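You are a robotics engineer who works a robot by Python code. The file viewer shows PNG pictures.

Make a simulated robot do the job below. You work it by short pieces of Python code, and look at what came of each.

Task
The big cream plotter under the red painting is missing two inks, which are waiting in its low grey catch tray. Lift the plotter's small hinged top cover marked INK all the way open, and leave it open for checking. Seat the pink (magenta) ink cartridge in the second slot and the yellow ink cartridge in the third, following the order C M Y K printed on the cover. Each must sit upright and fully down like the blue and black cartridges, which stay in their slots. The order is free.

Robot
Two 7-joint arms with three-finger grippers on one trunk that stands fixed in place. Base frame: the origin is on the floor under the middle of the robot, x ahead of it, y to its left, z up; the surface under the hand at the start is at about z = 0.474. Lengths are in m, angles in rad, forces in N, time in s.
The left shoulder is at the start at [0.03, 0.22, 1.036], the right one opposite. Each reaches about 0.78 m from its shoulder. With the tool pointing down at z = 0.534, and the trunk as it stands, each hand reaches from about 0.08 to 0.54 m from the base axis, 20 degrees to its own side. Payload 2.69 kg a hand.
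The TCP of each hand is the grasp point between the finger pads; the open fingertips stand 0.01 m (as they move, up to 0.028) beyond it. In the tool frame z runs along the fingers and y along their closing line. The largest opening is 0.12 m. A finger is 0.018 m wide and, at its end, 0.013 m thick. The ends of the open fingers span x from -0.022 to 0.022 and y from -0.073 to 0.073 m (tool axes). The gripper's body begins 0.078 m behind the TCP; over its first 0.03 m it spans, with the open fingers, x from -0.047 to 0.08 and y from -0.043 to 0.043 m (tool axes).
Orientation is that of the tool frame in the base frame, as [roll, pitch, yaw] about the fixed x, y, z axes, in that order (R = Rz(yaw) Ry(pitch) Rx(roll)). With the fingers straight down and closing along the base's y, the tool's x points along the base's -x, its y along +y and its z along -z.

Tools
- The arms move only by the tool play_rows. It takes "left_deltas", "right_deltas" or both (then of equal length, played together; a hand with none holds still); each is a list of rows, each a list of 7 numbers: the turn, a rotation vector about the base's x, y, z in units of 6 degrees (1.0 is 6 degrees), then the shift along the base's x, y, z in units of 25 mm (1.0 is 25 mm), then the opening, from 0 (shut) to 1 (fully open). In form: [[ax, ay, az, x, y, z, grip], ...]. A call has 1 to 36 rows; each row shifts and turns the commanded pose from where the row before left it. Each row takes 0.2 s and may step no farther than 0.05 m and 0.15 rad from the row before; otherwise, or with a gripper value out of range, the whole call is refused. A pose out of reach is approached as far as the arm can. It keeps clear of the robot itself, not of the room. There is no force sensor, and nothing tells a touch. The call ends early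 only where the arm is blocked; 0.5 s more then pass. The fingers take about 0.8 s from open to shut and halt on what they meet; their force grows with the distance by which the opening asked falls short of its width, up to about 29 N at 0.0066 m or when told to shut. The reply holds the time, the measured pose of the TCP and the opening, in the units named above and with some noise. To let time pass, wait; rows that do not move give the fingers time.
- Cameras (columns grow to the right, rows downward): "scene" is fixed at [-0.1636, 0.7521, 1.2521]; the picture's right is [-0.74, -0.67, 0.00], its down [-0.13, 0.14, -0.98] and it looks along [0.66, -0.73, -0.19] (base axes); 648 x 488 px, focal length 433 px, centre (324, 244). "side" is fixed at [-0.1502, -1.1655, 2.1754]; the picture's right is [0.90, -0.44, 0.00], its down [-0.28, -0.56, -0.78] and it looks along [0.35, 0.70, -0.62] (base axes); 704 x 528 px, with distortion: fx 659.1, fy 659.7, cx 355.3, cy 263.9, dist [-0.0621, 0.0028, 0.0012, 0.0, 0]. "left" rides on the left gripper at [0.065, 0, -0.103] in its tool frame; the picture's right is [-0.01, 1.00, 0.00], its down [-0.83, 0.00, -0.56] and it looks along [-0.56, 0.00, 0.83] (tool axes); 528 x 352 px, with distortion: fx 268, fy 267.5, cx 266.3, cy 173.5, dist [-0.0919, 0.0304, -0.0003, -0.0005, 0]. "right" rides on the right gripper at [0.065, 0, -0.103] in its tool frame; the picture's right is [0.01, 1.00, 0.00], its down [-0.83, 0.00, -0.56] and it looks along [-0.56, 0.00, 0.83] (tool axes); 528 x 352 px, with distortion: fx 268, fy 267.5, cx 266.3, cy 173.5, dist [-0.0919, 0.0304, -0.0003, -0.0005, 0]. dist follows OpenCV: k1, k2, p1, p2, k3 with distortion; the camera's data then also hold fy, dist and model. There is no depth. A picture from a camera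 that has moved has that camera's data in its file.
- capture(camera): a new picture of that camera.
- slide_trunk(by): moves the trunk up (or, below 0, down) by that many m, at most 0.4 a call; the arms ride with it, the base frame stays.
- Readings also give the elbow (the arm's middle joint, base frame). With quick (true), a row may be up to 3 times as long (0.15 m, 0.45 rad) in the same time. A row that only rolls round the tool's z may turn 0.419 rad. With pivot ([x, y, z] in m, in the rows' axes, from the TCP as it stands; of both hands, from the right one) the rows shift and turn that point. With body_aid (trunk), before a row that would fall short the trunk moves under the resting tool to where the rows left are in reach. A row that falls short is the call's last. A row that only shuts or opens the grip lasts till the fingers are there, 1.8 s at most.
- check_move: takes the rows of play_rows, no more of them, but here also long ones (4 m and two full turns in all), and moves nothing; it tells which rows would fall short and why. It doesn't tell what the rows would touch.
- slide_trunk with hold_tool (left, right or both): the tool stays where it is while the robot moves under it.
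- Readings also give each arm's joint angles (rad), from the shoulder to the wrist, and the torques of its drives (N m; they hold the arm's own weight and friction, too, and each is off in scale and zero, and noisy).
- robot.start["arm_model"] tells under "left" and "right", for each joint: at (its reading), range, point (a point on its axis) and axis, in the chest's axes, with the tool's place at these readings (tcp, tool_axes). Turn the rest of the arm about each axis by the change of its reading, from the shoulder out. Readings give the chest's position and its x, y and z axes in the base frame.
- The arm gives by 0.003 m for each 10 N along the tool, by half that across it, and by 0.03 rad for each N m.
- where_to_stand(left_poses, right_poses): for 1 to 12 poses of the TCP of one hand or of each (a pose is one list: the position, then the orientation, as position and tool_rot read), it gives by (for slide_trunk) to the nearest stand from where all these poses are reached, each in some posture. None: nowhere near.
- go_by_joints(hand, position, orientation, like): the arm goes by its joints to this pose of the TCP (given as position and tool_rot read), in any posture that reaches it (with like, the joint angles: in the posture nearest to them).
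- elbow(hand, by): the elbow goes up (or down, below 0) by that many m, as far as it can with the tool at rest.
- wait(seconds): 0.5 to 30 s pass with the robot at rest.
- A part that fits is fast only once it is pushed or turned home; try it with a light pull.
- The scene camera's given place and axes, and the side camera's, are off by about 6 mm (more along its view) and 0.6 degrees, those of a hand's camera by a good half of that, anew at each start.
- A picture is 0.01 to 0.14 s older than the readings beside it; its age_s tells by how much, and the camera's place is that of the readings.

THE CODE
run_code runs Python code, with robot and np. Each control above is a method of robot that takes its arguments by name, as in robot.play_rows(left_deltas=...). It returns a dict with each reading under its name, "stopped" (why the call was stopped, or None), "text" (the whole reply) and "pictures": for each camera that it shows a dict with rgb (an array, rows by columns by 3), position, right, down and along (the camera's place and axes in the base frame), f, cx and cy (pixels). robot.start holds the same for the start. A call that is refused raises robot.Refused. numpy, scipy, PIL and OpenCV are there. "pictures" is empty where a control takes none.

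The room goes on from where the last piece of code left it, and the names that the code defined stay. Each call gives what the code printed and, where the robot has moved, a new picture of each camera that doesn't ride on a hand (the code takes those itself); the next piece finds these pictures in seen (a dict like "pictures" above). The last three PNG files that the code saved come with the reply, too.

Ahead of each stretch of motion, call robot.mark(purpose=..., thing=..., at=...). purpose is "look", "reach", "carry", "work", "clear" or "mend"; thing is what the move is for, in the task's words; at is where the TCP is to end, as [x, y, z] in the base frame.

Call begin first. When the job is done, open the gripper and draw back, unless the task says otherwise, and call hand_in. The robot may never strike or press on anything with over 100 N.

Request:
begin()

```text
The code runs in /workdir/runs/start0.
t: 0.0
left_position: [0.3295, 0.2205, 1.1529]
left_tool_rot: [-3.141, 0.0, -3.139]
left_width: 0.1199
left_joint angles: [2.96, 0.675, 1.196, 1.487, -0.766, -1.983, 0.824]
left_joint torques: [9.36, -3.01, 4.83, -3.82, -0.05, 0.07, 0.02]
left_elbow: [0.1525, 0.3818, 1.2484]
right_position: [0.3446, -0.2206, 1.1372]
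right_tool_rot: [-3.141, 0.003, 3.14]
right_width: 0.1201
right_joint angles: [2.96, 0.663, 1.117, 1.496, -0.771, -1.915, 0.778]
right_joint torques: [8.83, -2.72, 4.04, -4.93, 0.15, 0.06, 0.02]
right_elbow: [0.1557, -0.3794, 1.2469]
trunk travel left (down, up): [-0.4, 0.038]
chest position: [0.0106, 0.0002, 1.0411]
chest axes: [[0.9547, 0.0, -0.2975], [0.0, 1.0, 0.0], [0.2975, 0.0, 0.9547]]
at 0 s; pictures: scene, side
```

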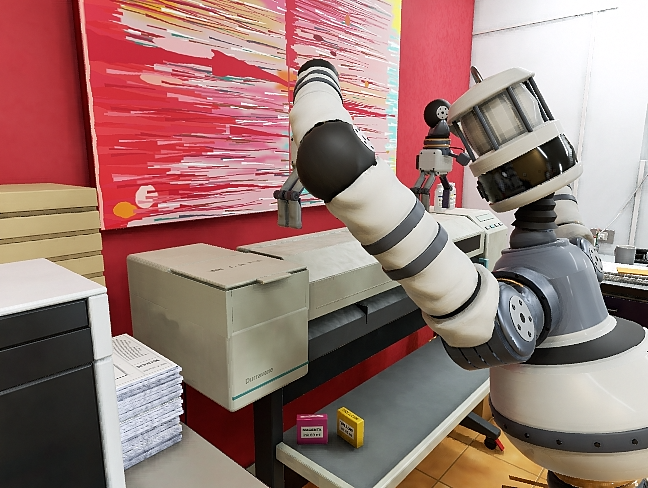

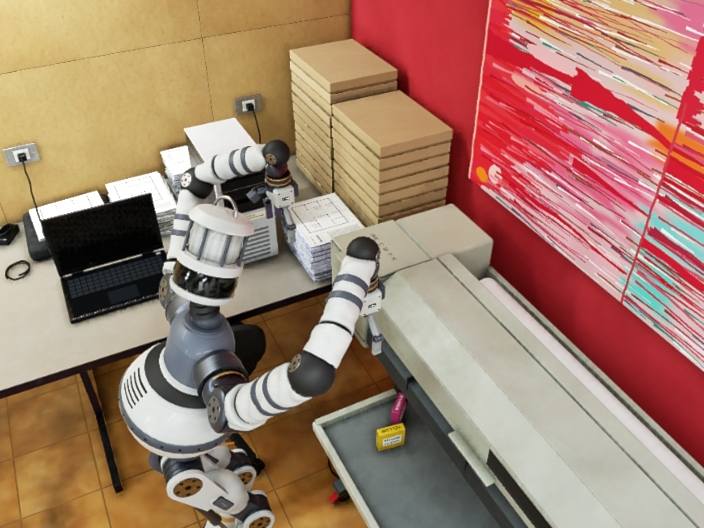

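```python
from PIL import Image
import cv2, json
print(robot.start.keys())
print({k:v for k,v in robot.start.items() if k not in('pictures','text')})
for k,p in robot.start['pictures'].items():
    print(k,{a:b for a,b in p.items() if a!='rgb'})
L=robot.capture(camera='left'); R=robot.capture(camera='right')
print(L['text'])
pl=L['pictures']['left']; pr=R['pictures']['right']
print({a:b for a,b in pl.items() if a!='rgb'})
def save(p,name,crop=None,s=2):
    im=Image.fromarray(p['rgb'] if isinstance(p,dict) else p)
    if crop: im=im.crop(crop)
    im=im.resize((int(im.width*s),int(im.height*s)),Image.LANCZOS); im.save(name)
save(pl,'l.png');save(pr,'r.png')
save(robot.start['pictures']['scene'],'s.png',(100,200,420,488),3.5)
```

```text
dict_keys(['stopped', 'text', 't', 'left_position', 'left_tool_rot', 'left_width', 'left_joint angles', 'left_joint torques', 'left_elbow', 'right_position', 'right_tool_rot', 'right_width', 'right_joint angles', 'right_joint torques', 'right_elbow', 'trunk travel left (down, up)', 'chest position', 'chest axes', 'pictures', 'arm_model'])
{'stopped': None, 't': 0.0, 'left_position': [0.3295, 0.2205, 1.1529], 'left_tool_rot': [-3.141, 0.0, -3.139], 'left_width': 0.1199, 'left_joint angles': [2.96, 0.675, 1.196, 1.487, -0.766, -1.983, 0.824], 'left_joint torques': [9.36, -3.01, 4.83, -3.82, -0.05, 0.07, 0.02], 'left_elbow': [0.1525, 0.3818, 1.2484], 'right_position': [0.3446, -0.2206, 1.1372], 'right_tool_rot': [-3.141, 0.003, 3.14], 'right_width': 0.1201, 'right_joint angles': [2.96, 0.663, 1.117, 1.496, -0.771, -1.915, 0.778], 'right_joint torques': [8.83, -2.72, 4.04, -4.93, 0.15, 0.06, 0.02], 'right_elbow': [0.1557, -0.3794, 1.2469], 'trunk travel left (down, up)': [-0.4, 0.038], 'chest position': [0.0106, 0.0002, 1.0411], 'chest axes':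 [[0.9547, 0.0, -0.2975], [0.0, 1.0, 0.0], [0.2975, 0.0, 0.9547]], 'arm_model': {'left': {'at': [2.96008, 0.67509, 1.19607, 1.48632, -0.7669, -1.98339, 0.82362], 'range': [[-1.15192, 2.96706], [-0.40143, 2.56563], [-2.56563, 2.56563], [0.03491, 2.51327], [-2.86234, 2.86234], [-2.00713, 2.00713], [-3.00197, 3.00197]], 'point': [[0.02, 0.1542, 0.0], [0.02, 0.2202, 0.0], [0.0323, 0.2748, 0.0671], [0.0742, 0.3816, 0.2379], [0.118, 0.3432, 0.3073], [0.2048, 0.2206, 0.4113], [0.2212, 0.2205, 0.3588]], 'axis': [[0.0, -1.0, 0.0], [-0.9836, 0.0, 0.1806], [-0.141, -0.6249, -0.7679], [0.874, 0.2857, -0.393], [-0.4753, 0.6712, -0.5689], [-0.6996, -0.6804, -0.2184], [-0.2983, 0.0004, 0.9545]], 'slides': [False, False, False, False, False, False, False], 'tcp': [0.2706, 0.2205, 0.2009], 'tool_axes': [[-0.9545, -0.0011, -0.2983], [-0.001, 1.0, -0.0007], [0.2983, -0.0004, -0.9545]]}, 'right': {'at': [2.96008, 0.66288, 1.11753, 1.49627, -0.77213, -1.91393, 0.77911], 'range': [[-1.15192, 2.96706], [-0.40143, 2.56563], [-2.56563, 2.56563], [0.03491, 2.51327], [-2.86234, 2.86234], [-2.00713, 2.00713], [-3.00197, 3.00197]], 'point': [[0.02, -0.1542, 0.0], [0.02, -0.2202, 0.0], [0.0324, -0.274, 0.0677], [0.0765, -0.3793, 0.2389], [0.1258, -0.3414, 0.3047], [0.2245, -0.2206, 0.4], [0.2409, -0.2206, 0.3475]], 'axis': [[0.0, -1.0, 0.0], [0.9836, 0.0, -0.1806], [0.1423, -0.6153, 0.7753], [-0.8356, 0.3452, 0.4274], [0.5397, 0.6608, 0.5215], [0.6701, -0.7123, 0.2091], [0.2983, 0.0005, -0.9545]], 'slides': [False, False, False, False, False, False, False], 'tcp': [0.2902, -0.2205, 0.1897], 'tool_axes': [[-0.9545, 0.001, -0.2983], [0.0009, 1.0, 0.0007], [0.2983, 0.0005, -0.9545]]}}}
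scene {'position': array([-0.1636,  0.7521,  1.2521]), 'right': array([-0.7421, -0.6702,  0.    ]), 'down': array([-0.1263,  0.1398, -0.9821]), 'along': array([ 0.6582, -0.7289, -0.1884]), 'f': 433.3, 'cx': 324.0, 'cy': 244.0, 'age_s': 0.036}
right {'position': array([ 0.2801, -0.2213,  1.2397]), 'right': array([-0.0034,  1.    ,  0.0018]), 'down': array([0.8304, 0.0018, 0.5571]), 'along': array([ 0.5571,  0.0034, -0.8304]), 'f': 268.0, 'cx': 266.3, 'cy': 173.5, 'fy': 267.5, 'dist': array([-0.0919,  0.0304, -0.0003, -0.0005,  0.    ]), 'model': 'radial', 'age_s': 0.025}
left {'position': array([0.2644, 0.2212, 1.2575]), 'right': array([ 3.4e-03,  1.0e+00, -6.0e-04]), 'down': array([ 0.8302, -0.0025,  0.5575]), 'along': array([ 0.5575, -0.0024, -0.8302]), 'f': 268.0, 'cx': 266.3, 'cy': 173.5, 'fy': 267.5, 'dist': array([-0.0919,  0.0304, -0.0003, -0.0005,  0.    ]), 'model': 'radial', 'age_s': 0.043}
side {'position': array([-0.1502, -1.1655,  2.1754]), 'right': array([ 0.8961, -0.4439,  0.    ]), 'down': array([-0.2767, -0.5585, -0.782 ]), 'along': array([ 0.3471,  0.7007, -0.6233]), 'f': 659.1, 'cx': 355.3, 'cy': 263.9, 'fy': 659.7, 'dist': array([-0.0621,  0.0028,  0.0012,  0.    ,  0.    ]), 'model': 'radial', 'age_s': 0.021}
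taken
{'position': array([0.2644, 0.2212, 1.2575]), 'right': array([ 3.4e-03,  1.0e+00, -6.0e-04]), 'down': array([ 0.8302, -0.0025,  0.5575]), 'along': array([ 0.5575, -0.0024, -0.8302]), 'f': 268.0, 'cx': 266.3, 'cy': 173.5, 'fy': 267.5, 'dist': array([-0.0919,  0.0304, -0.0003, -0.0005,  0.    ]), 'model': 'radial', 'age_s': 0.043}
at 0 s; pictures: l.png, r.png, s.png
```

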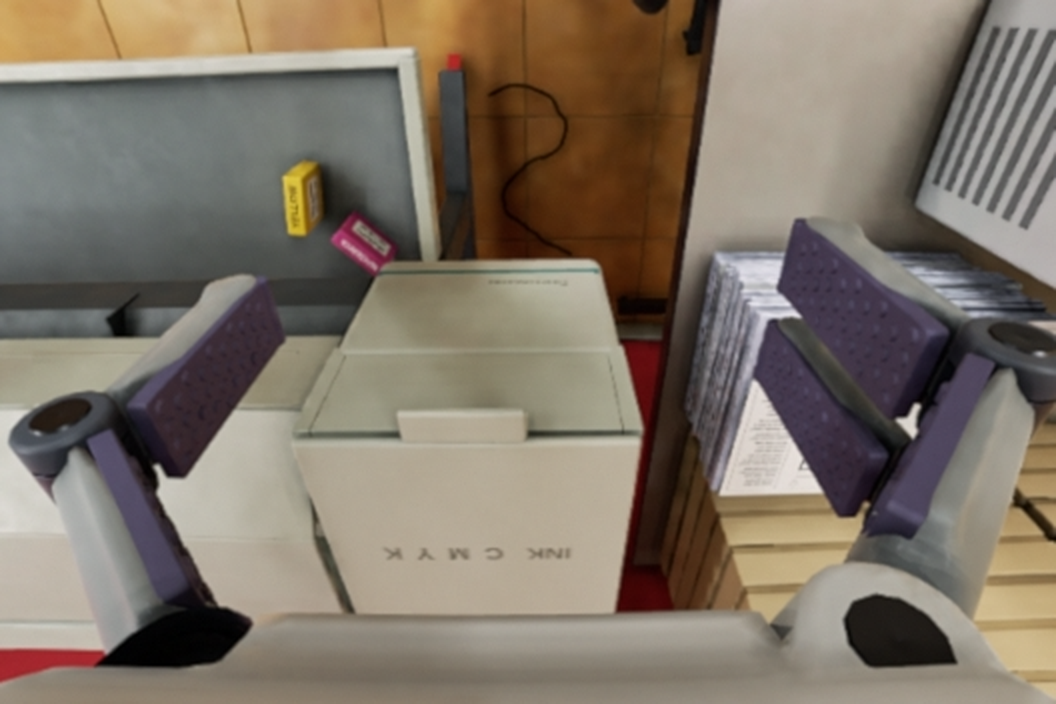

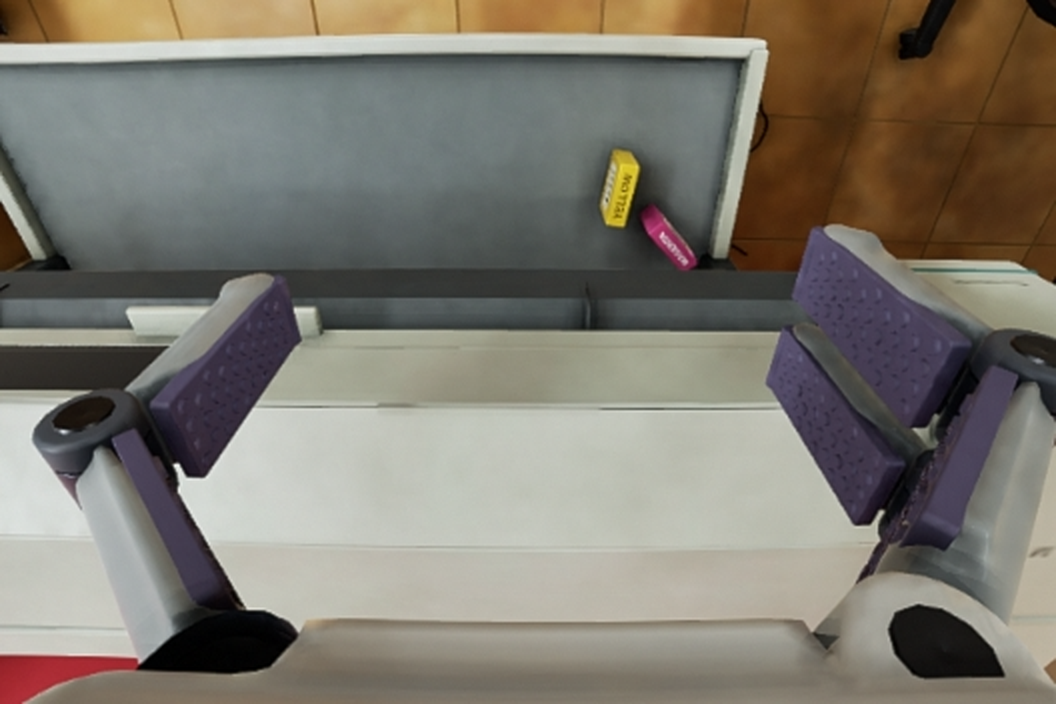

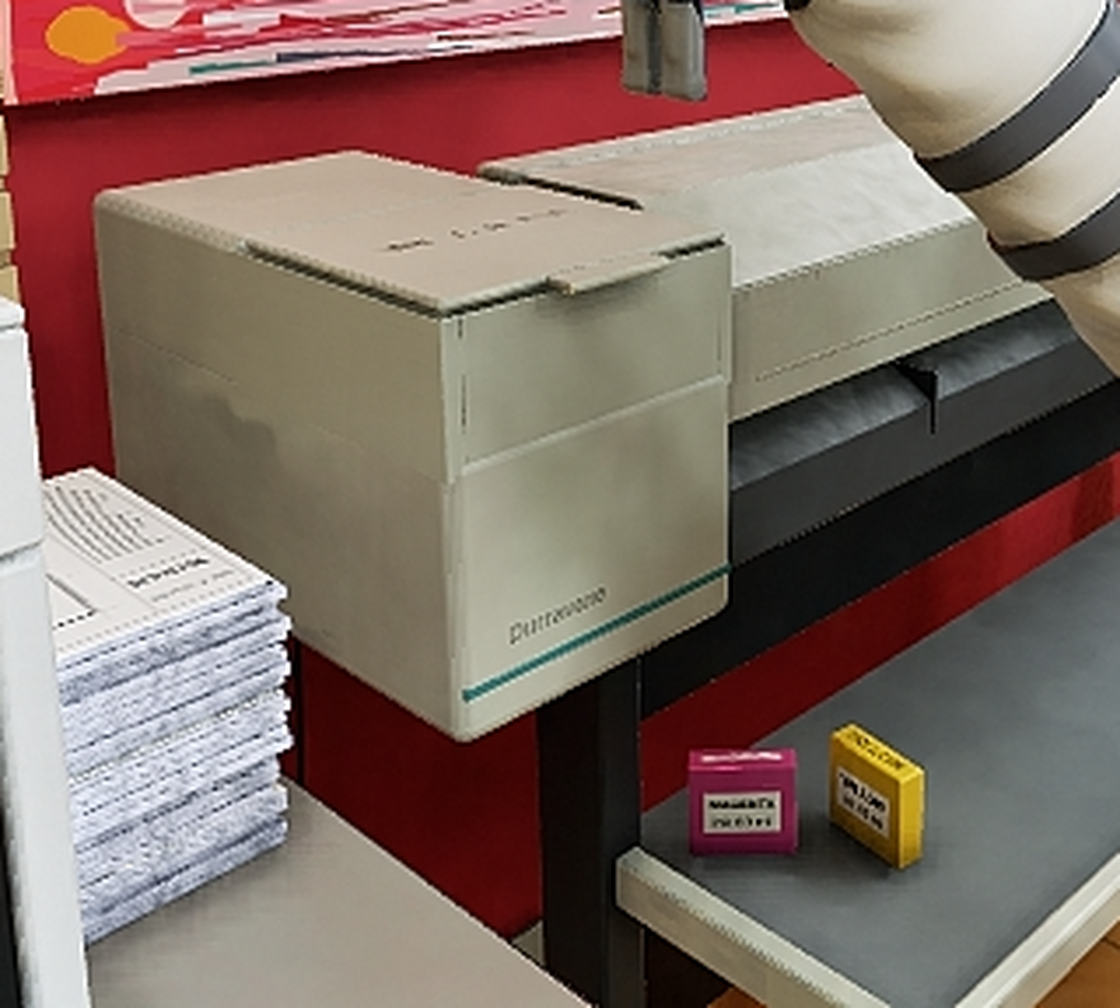

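```python
P0=dict(robot.start['pictures']); 
def Kd(p):
    K=np.array([[p['f'],0,p['cx']],[0,p.get('fy',p['f']),p['cy']],[0,0,1.]]); d=np.array(p.get('dist',np.zeros(5)),float); return K,d
def Rc(p):
    M=np.array([p['right'],p['down'],p['along']],float); u,s,v=np.linalg.svd(M); return u@v
def ray(p,uv):
    K,d=Kd(p); n=cv2.undistortPointsIter(np.array([[uv]],float),K,d,None,None,(3,50,1e-9))[0,0]
    v=Rc(p).T@np.array([n[0],n[1],1]); return np.array(p['position'],float),v/np.linalg.norm(v)
def proj(p,X):
    K,d=Kd(p); X=np.atleast_2d(np.array(X,float)); Xc=(X-p['position'])@Rc(p).T
    return cv2.projectPoints(Xc,np.zeros(3),np.zeros(3),K,d)[0][:,0]
def onz(p,uv,z):
    o,v=ray(p,uv); return o+v*(z-o[2])/v[2]
def onpl(p,uv,ax,c):
    o,v=ray(p,uv); return o+v*(c-o[ax])/v[ax]
def tri(*obs):
    A=np.zeros((3,3));b=np.zeros(3)
    for p,uv in obs:
        o,v=ray(p,uv);M=np.eye(3)-np.outer(v,v);A+=M;b+=M@o
    X=np.linalg.solve(A,b)
    return X.round(4),[np.round(proj(p,X)[0]-uv,1).tolist() for p,uv in obs]
def grid(p,name,crop,s=6,step=10,pts=None):
    from PIL import ImageDraw
    im=Image.fromarray(p['rgb']).crop(crop); im=im.resize((int(im.width*s),int(im.height*s)),Image.BICUBIC)
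    d=ImageDraw.Draw(im)
    for x in range((crop[0]//step+1)*step,crop[2],step):
        X=(x+.5-crop[0])*s; d.line([X,0,X,8],fill=(0,255,0)); d.text((X+2,8),str(x),fill=(0,255,0))
    for y in range((crop[1]//step+1)*step,crop[3],step):
        Y=(y+.5-crop[1])*s; d.line([0,Y,8,Y],fill=(0,255,0)); d.text((10,Y-5),str(y),fill=(0,255,0))
    if pts is not None:
        for u,v in pts:
            X=(u+.5-crop[0])*s;Y=(v+.5-crop[1])*s; d.ellipse([X-2,Y-2,X+2,Y+2],fill=(0,255,255))
    im.save(name)
S=P0['scene'];D=P0['side']
grid(S,'a.png',(115,230,325,330),6)
grid(pl,'b.png',(130,110,340,315),5)
grid(D,'c.png',(320,190,510,310),6)
```

```text
at 0 s; pictures: a.png, b.png, c.png
```

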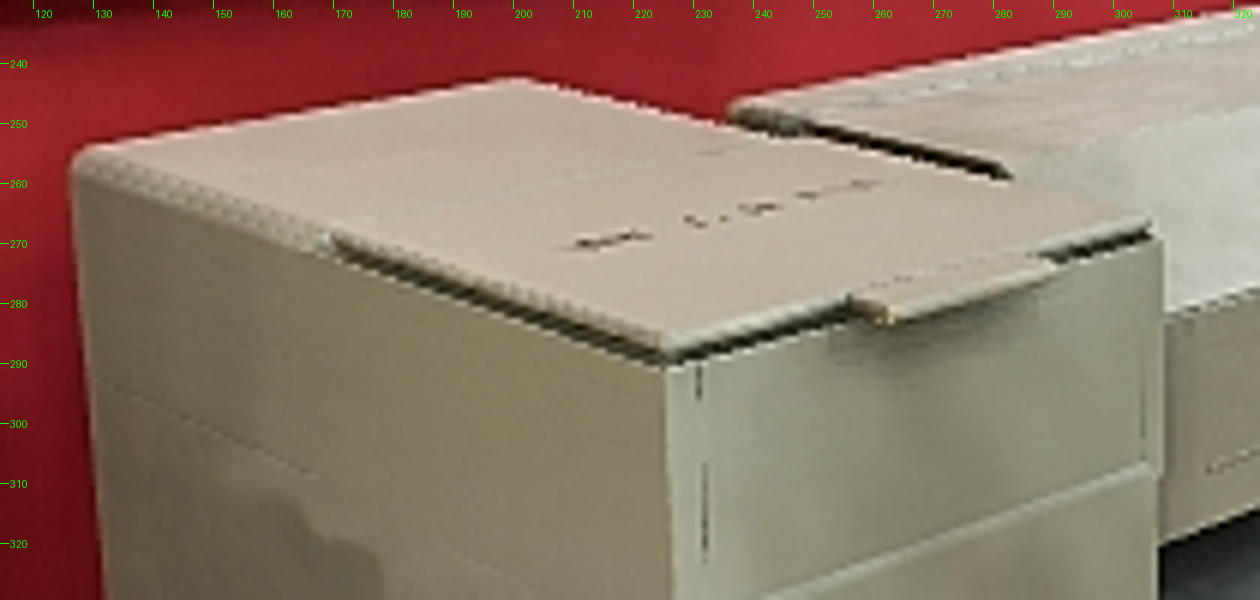

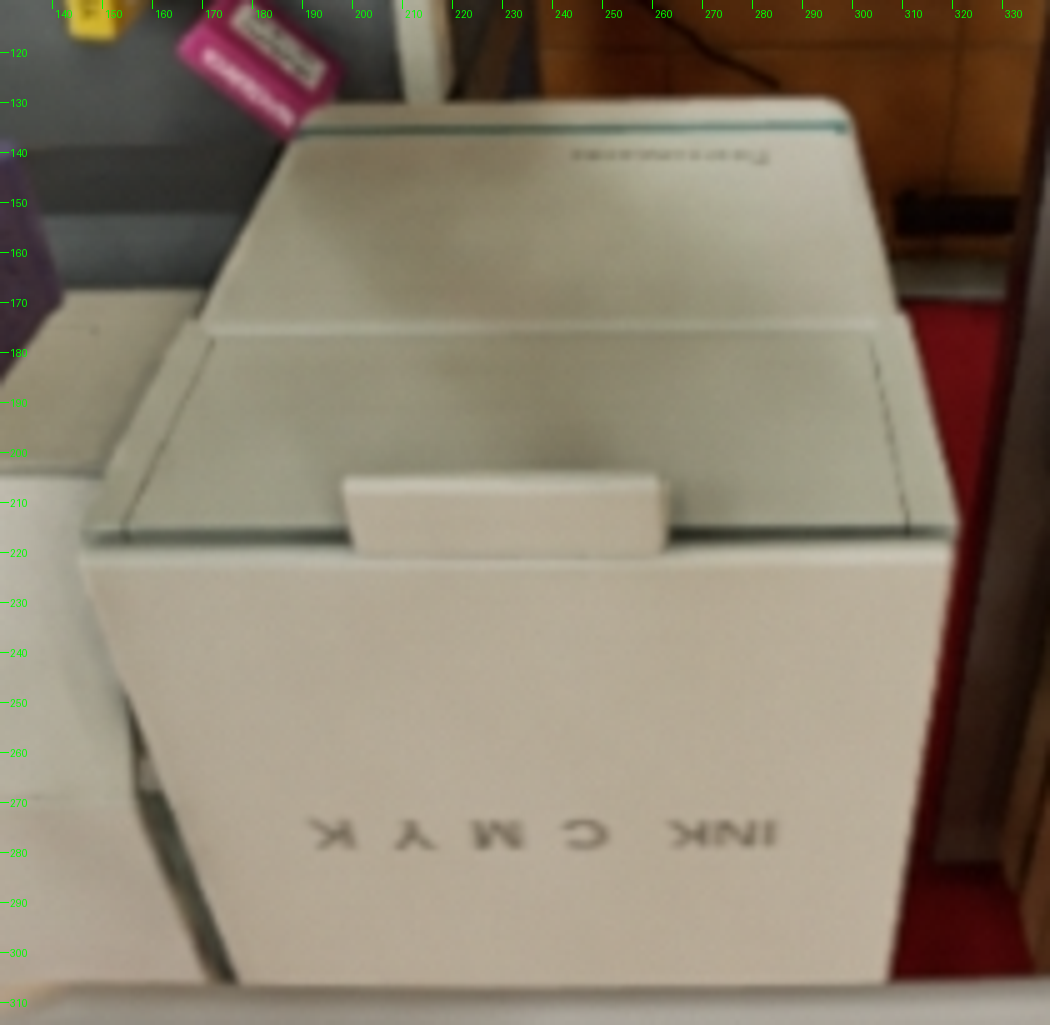

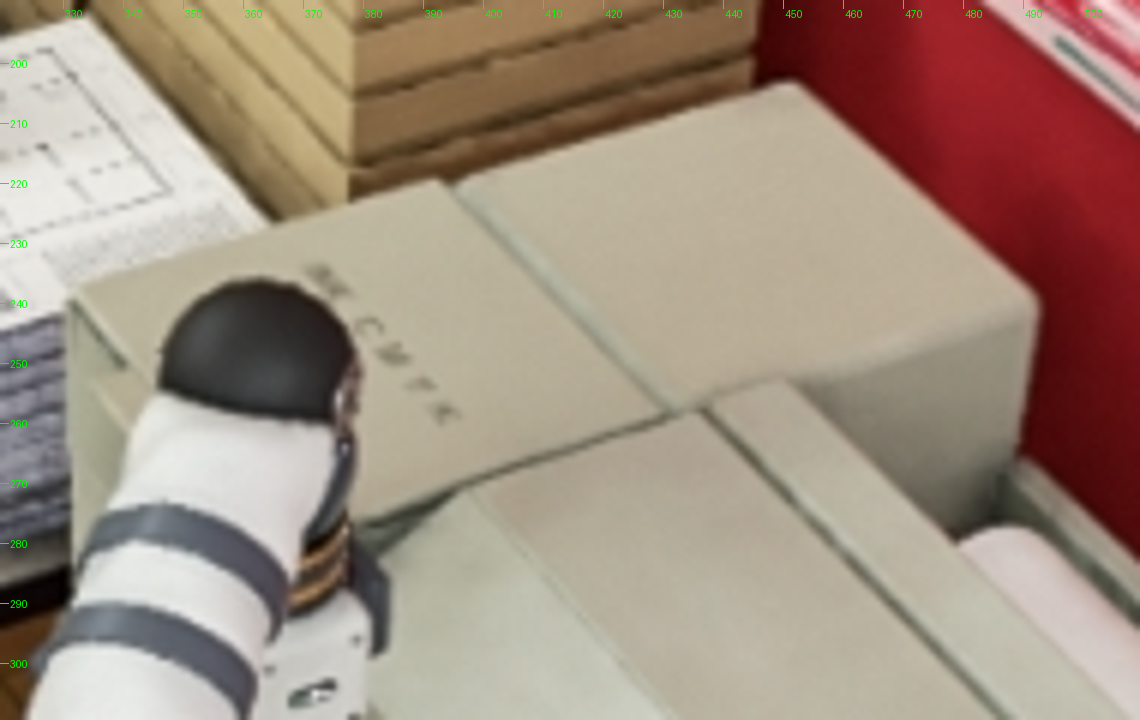

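```python
print('FL top',tri((S,(225.5,286.5)),(pl,(319.5,219)),(D,(332,238))))
print('FR top',tri((S,(305.5,266)),(pl,(146,221))))
print('tab L',tri((S,(262.5,281)),(pl,(261.5,206))))
print('tab R',tri((S,(290.5,273)),(pl,(198.5,207))))
print('hinge L',tri((S,(169,268)),(D,(393,219.5))))
print('hinge R',tri((S,(241,253.5)),(D,(430,258))))
print('back L',tri((S,(128,254.5)),(D,(451,203))))
print('back R',tri((S,(200,242)),(D,(492,239))))
print('K',tri((S,(257.5,260.5)),(D,(393,258)),(pl,(196,276.5))))
print('M',tri((S,(241,264)),(D,(386,249)),(pl,(229,276.5))))
print('C',tri((S,(231,266)),(D,(381,244)),(pl,(247,276.5))))
grid(S,'a.png',(285,395,375,455),12,5)
grid(pl,'b.png',(130,70,220,145),12,5)
grid(pr,'c.png',(285,65,375,145),12,5)
```

```text
FL top (array([0.4965, 0.2888, 1.0144]), [[3.4, 2.7], [1.9, 0.2], [1.2, -2.0]])
FR top (array([0.5017, 0.0713, 1.0176]), [[1.9, 0.6], [2.4, 2.7]])
tab L (array([0.4779, 0.2172, 1.0164]), [[2.0, 1.3], [2.1, 3.3]])
tab R (array([0.4764, 0.1424, 1.0192]), [[1.9, 0.8], [2.2, 2.9]])
hinge L (array([0.7039, 0.2924, 1.0161]), [[2.0, 2.4], [0.4, -2.1]])
hinge R (array([0.7142, 0.0862, 1.011 ]), [[2.8, 3.3], [1.1, -3.7]])
back L (array([0.9144, 0.2896, 1.0163]), [[1.4, 1.7], [0.3, -1.7]])
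back R (array([0.923 , 0.0758, 1.0151]), [[1.9, 2.3], [0.6, -2.8]])
K (array([0.6095, 0.1183, 1.0187]), [[2.9, 1.8], [1.1, -2.0], [1.9, 0.1]])
M (array([0.6116, 0.1659, 1.0176]), [[2.5, 2.3], [0.8, -1.9], [1.0, 0.7]])
C (array([0.6103, 0.1934, 1.0181]), [[2.8, 2.3], [0.9, -2.0], [1.4, 0.5]])
at 0 s; pictures: a.png, b.png, c.png
```

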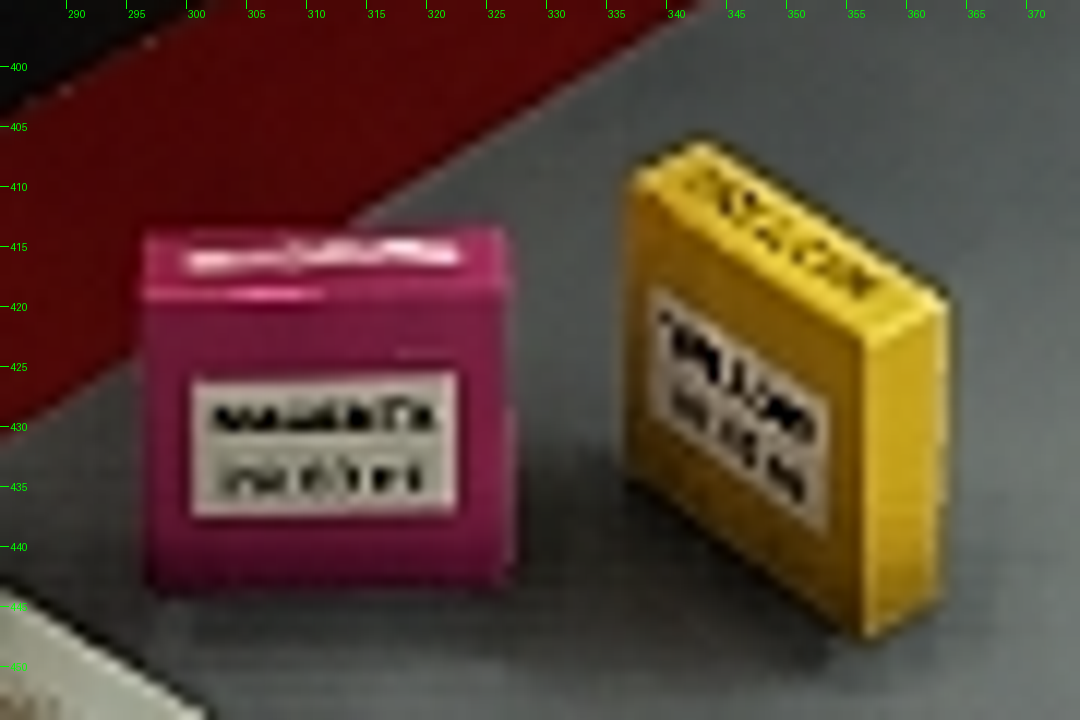

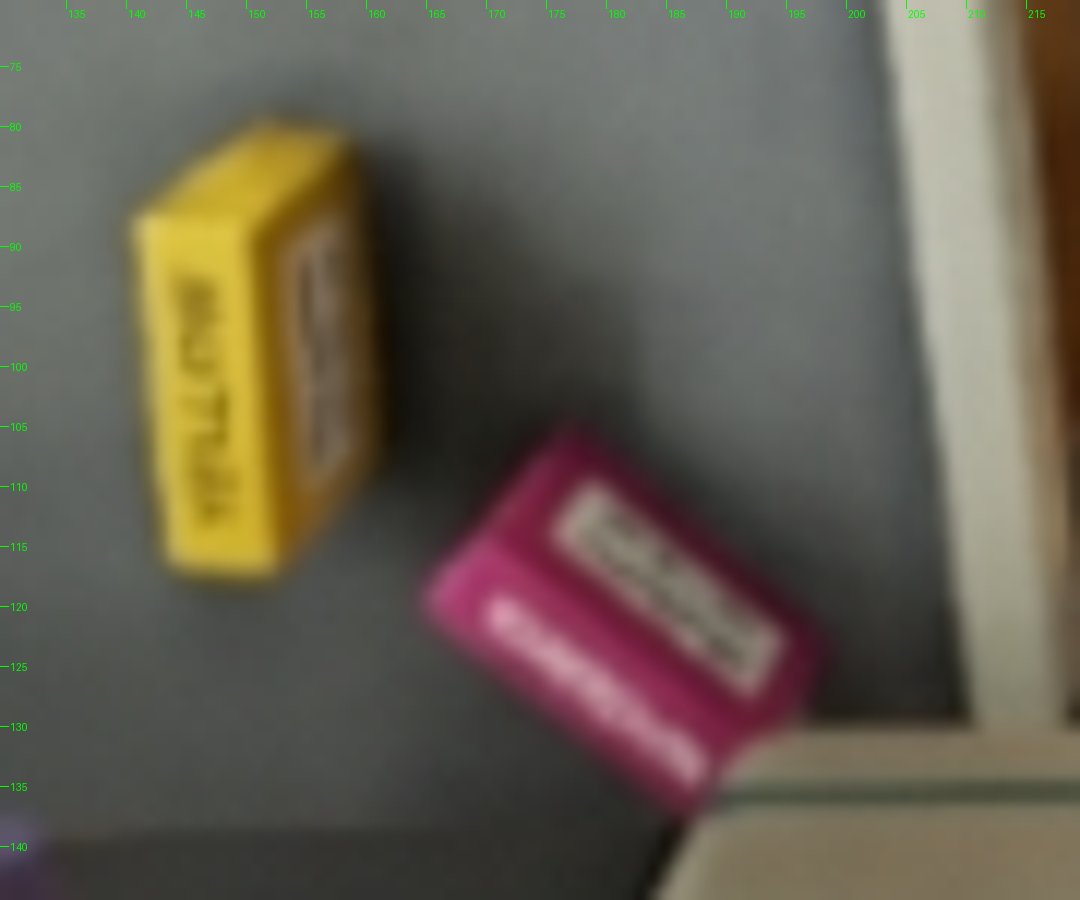

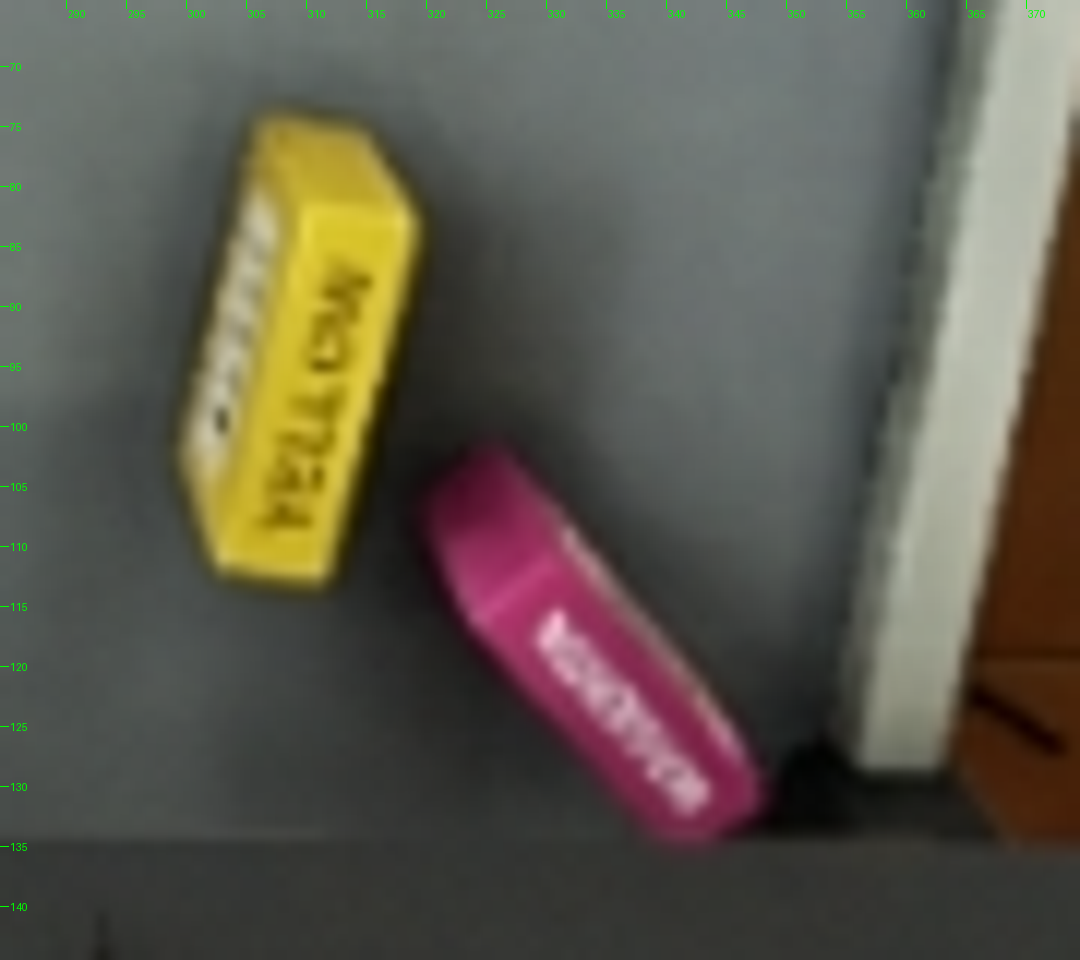

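```python
print('Y near -y',tri((S,(363,419.5)),(pl,(141,87.5)),(pr,(309.5,81.5))))
print('Y near +y',tri((S,(356.5,422.5)),(pl,(150.5,88)),(pr,(319.2,82))))
print('Y far -y',tri((S,(343,406.5)),(pl,(143.5,117)),(pr,(302.5,112.2))))
print('Y far +y',tri((S,(337,409.5)),(pl,(152.7,117.3)),(pr,(311.7,113))))
print('Y bottom near +y',tri((S,(356.5,448)),(pl,(159,81)),(pr,(315,75.5))))
print('M near -y',tri((S,(326.5,413.7)),(pl,(164.7,119.5)),(pr,(324,116))))
print('M near +y',tri((S,(327,418.7)),(pl,(170.5,114)),(pr,(331,111))))
print('M far -y',tri((S,(296.3,414)),(pl,(186.5,138)),(pr,(341,136.5))))
print('M far +y',tri((S,(296.3,419)),(pr,(348.5,131))))
print('M bottom',tri((S,(327,443)),(pl,(177.5,105)),(pr,(325.5,101))))
print('tray corner',tri((pl,(208,24)),(pr,(383.5,20)),(D,(313,420))))
print('box bottom L',tri((S,(232,412)),(pl,(299,130))))
print('box bottom R',tri((S,(308,374)),(pl,(191,130))))
print('box mid R',tri((S,(306,307)),(pl,(171,174))))
print('box mid L',tri((S,(232,334)),(pl,(305,174))))
print('rib',tri((S,(366,305)),(pl,(57,161)),(pr,(294,160))))
save(S,'a.png',(230,220,520,488),4)
save(D,'b.png',(280,260,600,528),3.5)
```

```text
Y near -y (array([ 0.4607, -0.1082,  0.5643]), [[3.0, 1.3], [0.4, 1.4], [1.2, 1.8]])
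Y near +y (array([ 0.4623, -0.0831,  0.5657]), [[3.4, 1.7], [0.1, 1.5], [1.5, 2.2]])
Y far -y (array([ 0.542 , -0.1208,  0.5642]), [[2.6, 1.1], [0.6, 0.9], [0.9, 1.7]])
Y far +y (array([ 0.5436, -0.0956,  0.5649]), [[2.5, 1.4], [0.2, 1.1], [1.1, 1.6]])
Y bottom near +y (array([ 0.4629, -0.0838,  0.4917]), [[2.9, 0.9], [0.8, 1.1], [0.8, 1.5]])
M near -y (array([ 0.5516, -0.0619,  0.5644]), [[2.8, 1.3], [0.6, 1.3], [0.9, 1.5]])
M near +y (array([ 0.5363, -0.0444,  0.5639]), [[2.3, 1.5], [-0.0, 1.5], [1.1, 1.1]])
M far -y (array([ 0.6118, -0.0073,  0.5638]), [[3.5, 1.3], [1.5, 1.8], [0.6, 1.2]])
M far +y (array([0.5976, 0.0126, 0.5639]), [[2.0, 1.5], [0.9, 2.2]])
M bottom (array([ 0.5355, -0.0451,  0.4905]), [[2.6, 1.5], [0.1, 1.0], [1.1, 1.6]])
tray corner (array([0.3159, 0.0726, 0.4963]), [[0.1, -0.2], [0.3, -0.6], [0.6, -0.0]])
box bottom L (array([0.497 , 0.2891, 0.758 ]), [[1.9, 0.8], [1.2, 1.6]])
box bottom R (array([0.4978, 0.0686, 0.7551]), [[2.2, 0.3], [1.8, 1.9]])
box mid R (array([0.4929, 0.0786, 0.9248]), [[2.2, 0.5], [2.3, 2.5]])
box mid L (array([0.4962, 0.2818, 0.9205]), [[1.9, 1.2], [1.6, 2.4]])
rib (array([ 0.5103, -0.1703,  0.8574]), [[1.0, 2.2], [-2.6, 2.7], [2.0, 0.5]])
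at 0 s; pictures: a.png, b.png
```

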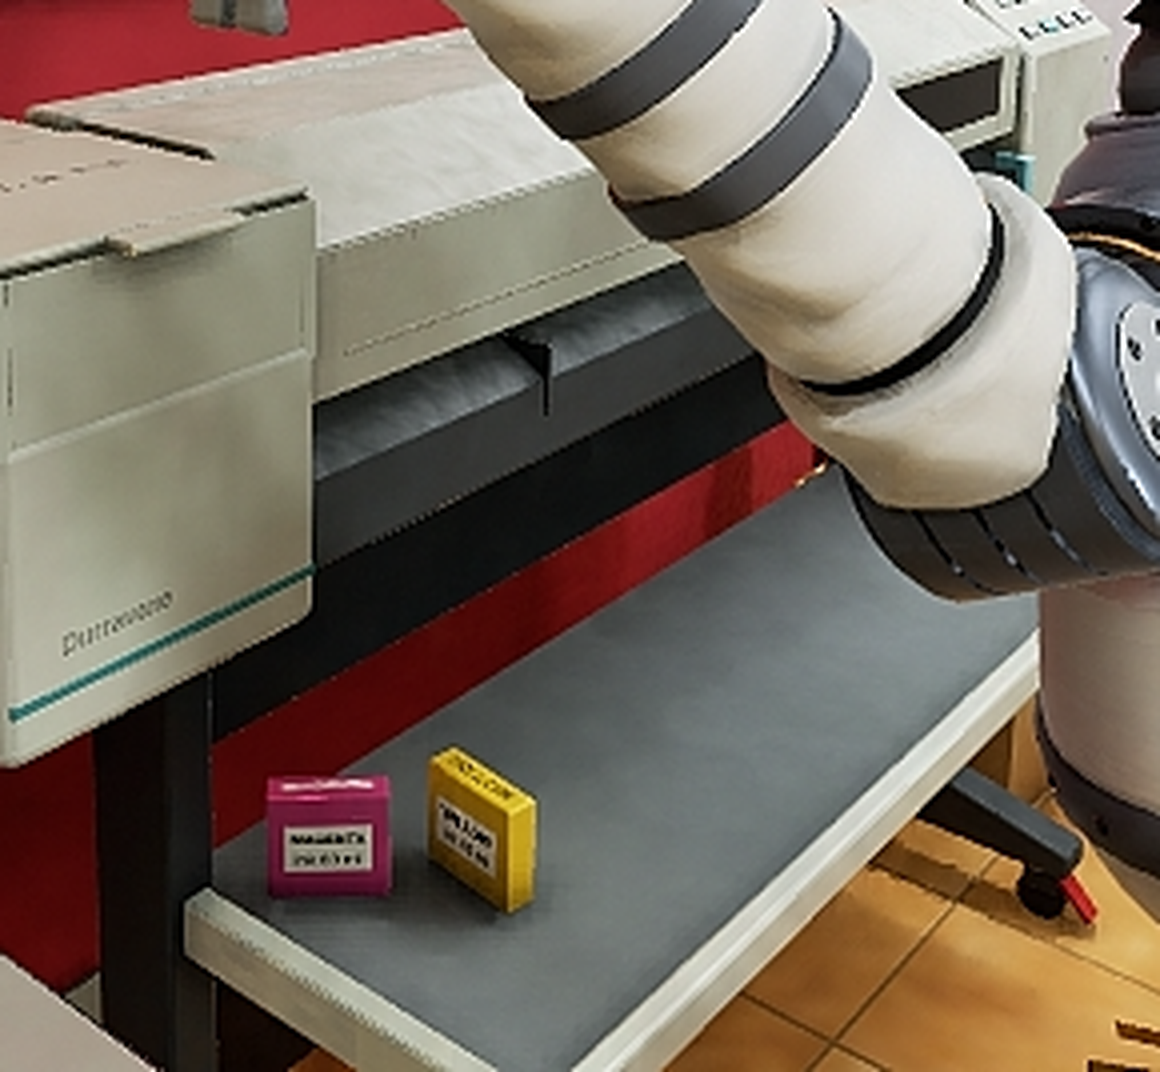

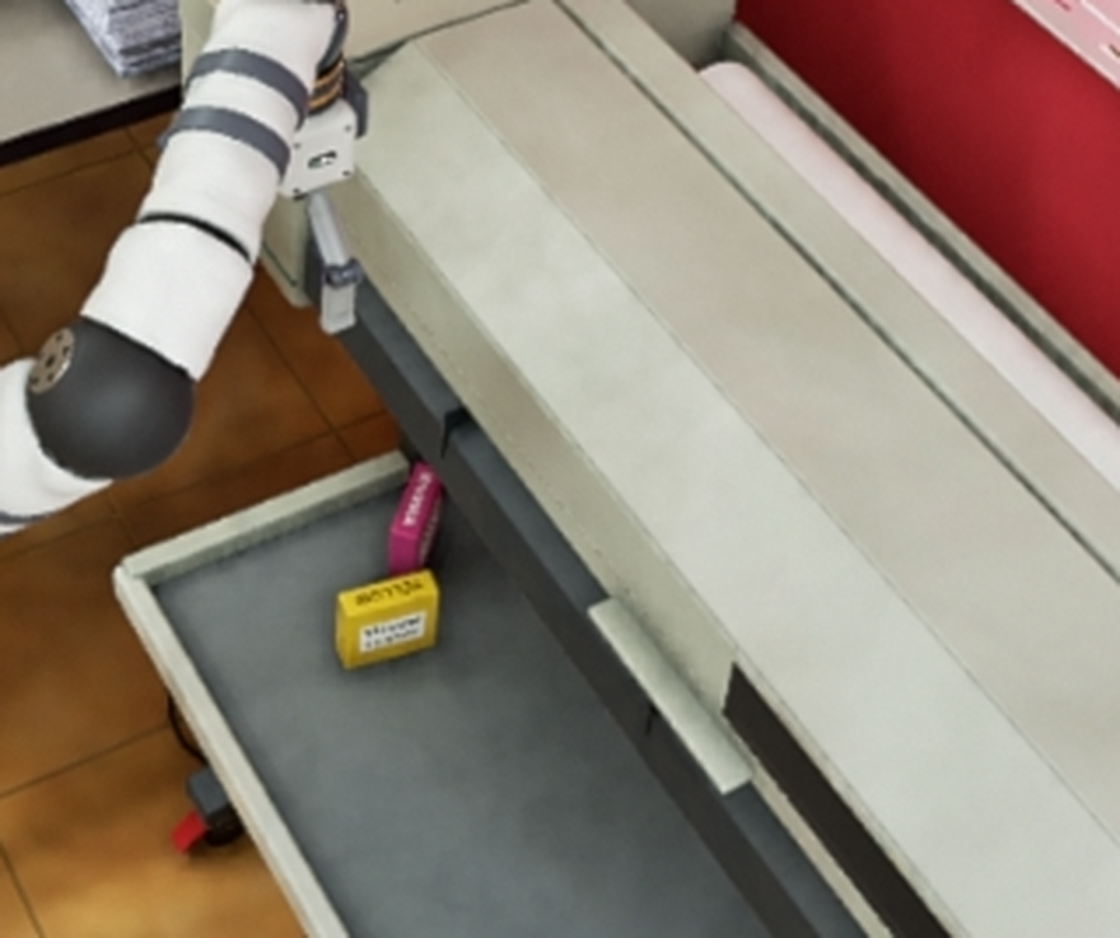

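```python
from scipy.spatial.transform import Rotation as Rot
from scipy.optimize import least_squares
cams={'S':S,'D':D,'L':pl,'R':pr}
OBS={
'FL':dict(S=(225.5,286.5),L=(319.5,219),D=(332,238)),
'FR':dict(S=(305.5,266),L=(146,221)),
'tabL':dict(S=(262.5,281),L=(261.5,206)),
'tabR':dict(S=(290.5,273),L=(198.5,207)),
'hL':dict(S=(169,268),D=(393,219.5)),
'hR':dict(S=(241,253.5),D=(430,258)),
'bL':dict(S=(128,254.5),D=(451,203)),
'bR':dict(S=(200,242),D=(492,239)),
'K':dict(S=(257.5,260.5),D=(393,258),L=(196,276.5)),
'M':dict(S=(241,264),D=(386,249),L=(229,276.5)),
'C':dict(S=(231,266),D=(381,244),L=(247,276.5)),
'Y1':dict(S=(363,419.5),L=(141,87.5),R=(309.5,81.5),D=(378,433.7)),
'Y2':dict(S=(356.5,422.5),L=(150.5,88),R=(319.2,82),D=(376,429)),
'Y3':dict(S=(343,406.5),L=(143.5,117),R=(302.5,112.2),D=(404.5,427)),
'Y4':dict(S=(337,409.5),L=(152.7,117.3),R=(311.7,113),D=(402,422.7)),
'Yb':dict(S=(356.5,448),L=(159,81),R=(315,75.5)),
'M1':dict(S=(326.5,413.7),L=(164.7,119.5),R=(324,116)),
'M2':dict(S=(327,418.7),L=(170.5,114),R=(331,111)),
'M3':dict(S=(296.3,414),L=(186.5,138),R=(341,136.5)),
'M4':dict(S=(296.3,419),R=(348.5,131)),
'Mb':dict(S=(327,443),L=(177.5,105),R=(325.5,101)),
'tray':dict(L=(208,24),R=(383.5,20),D=(313,421)),
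'bbL':dict(S=(232,412),L=(299,130)),
'bbR':dict(S=(308,374),L=(191,130)),
}
def adj(p,v):
    q=dict(p); M=Rc(p); Mn=Rot.from_rotvec(v[3:]).as_matrix()@M
    q['position']=np.array(p['position'])+M.T@v[:3]; q['right'],q['down'],q['along']=Mn; return q
names=list(OBS); X0=np.array([tri(*[(cams[c],uv) for c,uv in OBS[n].items()])[0] for n in names])
sig={'S':[.004,.004,.007]+[.007]*3,'D':[.004,.004,.007]+[.007]*3,'L':[.002,.002,.004]+[.004]*3,'R':[.002,.002,.004]+[.004]*3}
def res(x):
    cs={c:adj(cams[c],x[6*i:6*i+6]) for i,c in enumerate(cams)}; X=x[24:].reshape(-1,3); r=[]
    for i,c in enumerate(cams): r+=list(x[6*i:6*i+6]/sig[c])
    for n,Xi in zip(names,X):
        for c,uv in OBS[n].items(): r+=list((proj(cs[c],Xi)[0]-uv)/0.6)
    return np.array(r)
sol=least_squares(res,np.r_[np.zeros(24),X0.ravel()],loss='soft_l1')
CAL={c:sol.x[6*i:6*i+6] for i,c in enumerate(cams)}
for c in CAL: print(c,CAL[c].round(4))
PT=dict(zip(names,sol.x[24:].reshape(-1,3)))
for n in PT: print(n,PT[n].round(4))
print(np.sqrt(np.mean(sol.fun[24:]**2))*.6)
Sa,Da,La,Ra=[adj(cams[c],CAL[c]) for c in 'SDLR']
AM=robot.start['arm_model']
def fk(side,q,chest=None,full=False):
    m=AM[side]; T=np.eye(4); pts=[]
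    for i in range(7):
        a=np.array(m['axis'][i]);a=a/np.linalg.norm(a);p=np.array(m['point'][i]);Rm=Rot.from_rotvec(a*(q[i]-m['at'][i])).as_matrix()
        pts.append(T[:3,:3]@p+T[:3,3])
        Ti=np.eye(4);Ti[:3,:3]=Rm;Ti[:3,3]=p-Rm@p;T=T@Ti
    pos=T[:3,:3]@m['tcp']+T[:3,3]; Rt=T[:3,:3]@np.array(m['tool_axes']).T
    cp,ca=chest; ca=np.array(ca).T
    if full: return ca@pos+cp,ca@Rt,np.array(pts)@ca.T+cp
    return ca@pos+cp,ca@Rt
def chest_of(r): return np.array(r['chest position']),np.array(r['chest axes'])
ch0=chest_of(robot.start)
print(fk('left',robot.start['left_joint angles'],ch0,True))
```

```text
S [ 0.0015  0.0017 -0.0019  0.0028 -0.0076  0.0006]
D [ 0.001  -0.0013 -0.0005 -0.0015 -0.0018  0.0009]
L [-0.0005  0.0001 -0.0005  0.0007 -0.0001 -0.0019]
R [ 0.0005  0.0001  0.0005  0.0004 -0.0009 -0.    ]
FL [0.497  0.2862 1.0144]
FR [0.5007 0.0662 1.0137]
tabL [0.4751 0.2142 1.0143]
tabR [0.4745 0.1387 1.0163]
hL [0.7045 0.2872 1.016 ]
hR [0.7136 0.082  1.0126]
bL [0.9146 0.283  1.0156]
bR [0.922  0.0695 1.0154]
K [0.6097 0.1147 1.0186]
M [0.6113 0.1632 1.0174]
C [0.6103 0.1905 1.018 ]
Y1 [ 0.4568 -0.1084  0.5633]
Y2 [ 0.4598 -0.0853  0.5612]
Y3 [ 0.5382 -0.1216  0.5635]
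Y4 [ 0.5415 -0.0983  0.5607]
Yb [ 0.4601 -0.0853  0.4881]
M1 [ 0.5486 -0.0635  0.5623]
M2 [ 0.5334 -0.046   0.5617]
M3 [ 0.6087 -0.0083  0.5621]
M4 [0.5921 0.0106 0.5628]
Mb [ 0.5326 -0.0467  0.488 ]
tray [0.3174 0.0726 0.4971]
bbL [0.495  0.2864 0.7543]
bbR [0.4968 0.0632 0.7484]
0.34650281820859735
(array([0.32856144, 0.2204726 , 1.15224588]), array([[-1.00000609e+00, -7.56526980e-04,  1.65743413e-04],
       [-6.93356329e-04,  1.00000026e+00, -6.53974725e-04],
       [-1.65730058e-04, -6.23920810e-04, -1.00000559e+00]]), array([[0.029694  , 0.1544    , 1.03515   ],
       [0.029694  , 0.2204    , 1.03515   ],
       [0.06140618, 0.27499386, 1.09555293],
       [0.15223905, 0.38177863, 1.24615043],
       [0.21470198, 0.3433205 , 1.29933345],
       [0.32848116, 0.2206286 , 1.37269033],
       [0.32848326, 0.22051463, 1.3176896 ]]))
at 0 s; pictures: none, as the robot has not moved
```

```python
def yline(*obs):
    A=[];b=[]
    for p,uv in obs:
        o,v=ray(p,uv); n=np.array([v[2],-v[0]]);n/=np.linalg.norm(n);A.append(n);b.append(n@o[[0,2]])
    return np.linalg.lstsq(np.array(A),np.array(b),rcond=None)[0].round(4)
def sc(x,y): return (230+x/4-.4,220+y/4-.4)
print('cream top edge',yline((Sa,sc(450,207)),(Ra,(300,203.5))))
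print('cream low edge',yline((Sa,sc(450,357)),(Ra,(300,165))))
print('slope front',yline((Sa,sc(450,416)),(Ra,(300,148.5))))
print('dark low',yline((Sa,sc(450,503)),(Ra,(300,134.3))))
print('beam low if x=..',[onpl(Sa,sc(450,606),0,x).round(3) for x in(.6,.65,.7)])
print('leg',[onpl(Sa,sc(213,800),1,y).round(3) for y in(.04,.06,.08)])
print('leg R',onz(Ra,(356,128.5),.497),onz(Ra,(363,128.5),.497))
print('tray front', onz(Ra,(200,17),.497), onz(Ra,(200,25),.497))
def toolR(yaw,tilt,flip=False):
    # fingers tilted forward by tilt from straight down, heading yaw; flip: camera on far/top side
    R0=np.diag([-1,1,-1.])
    R=Rot.from_euler('z',yaw,degrees=True).as_matrix()@Rot.from_euler('y',-tilt,degrees=True).as_matrix()@R0
    return R@np.diag([-1,-1,1.]) if flip else R
def pose(p,R): return list(map(float,p))+list(map(float,Rot.from_matrix(R).as_euler('xyz')))
for flip in(False,True):
  for t in(0,15,30,45):
    a=robot.where_to_stand(left_poses=[pose([.6,.19,.98],toolR(0,t,flip))])
    b=robot.where_to_stand(left_poses=[pose([.565,-.033,.545],toolR(43,t,flip))])
    c=robot.where_to_stand(left_poses=[pose([.49,-.10,.545],toolR(-9,t,flip))])
    print(flip,t,a['text'],'|',b['text'],'|',c['text'])
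```

```text
cream top edge [0.5059 0.9734]
cream low edge [0.5114 0.8703]
slope front [0.4987 0.8375]
dark low [0.5017 0.7754]
beam low if x=.. [array([ 0.6  , -0.193,  0.622]), array([ 0.65 , -0.254,  0.581]), array([ 0.7  , -0.316,  0.54 ])]
leg [array([0.614, 0.04 , 0.566]), array([0.592, 0.06 , 0.585]), array([0.57 , 0.08 , 0.604])]
leg R [0.61346277 0.05473272 0.497     ] [0.61316714 0.07644182 0.497     ]
tray front [ 0.31606116 -0.38125299  0.497     ] [ 0.33400302 -0.38331621  0.497     ]
False 0 by: None | by: -0.4 | by: -0.3
False 15 by: None | by: -0.4 | by: -0.3
False 30 by: 0.0 | by: -0.4 | by: -0.2
False 45 by: 0.0 | by: -0.4 | by: -0.2
True 0 by: None | by: -0.4 | by: -0.3
True 15 by: None | by: -0.4 | by: -0.3
True 30 by: 0.0 | by: -0.4 | by: -0.2
True 45 by: 0.0 | by: -0.4 | by: -0.2
at 0 s; pictures: scene, side
```

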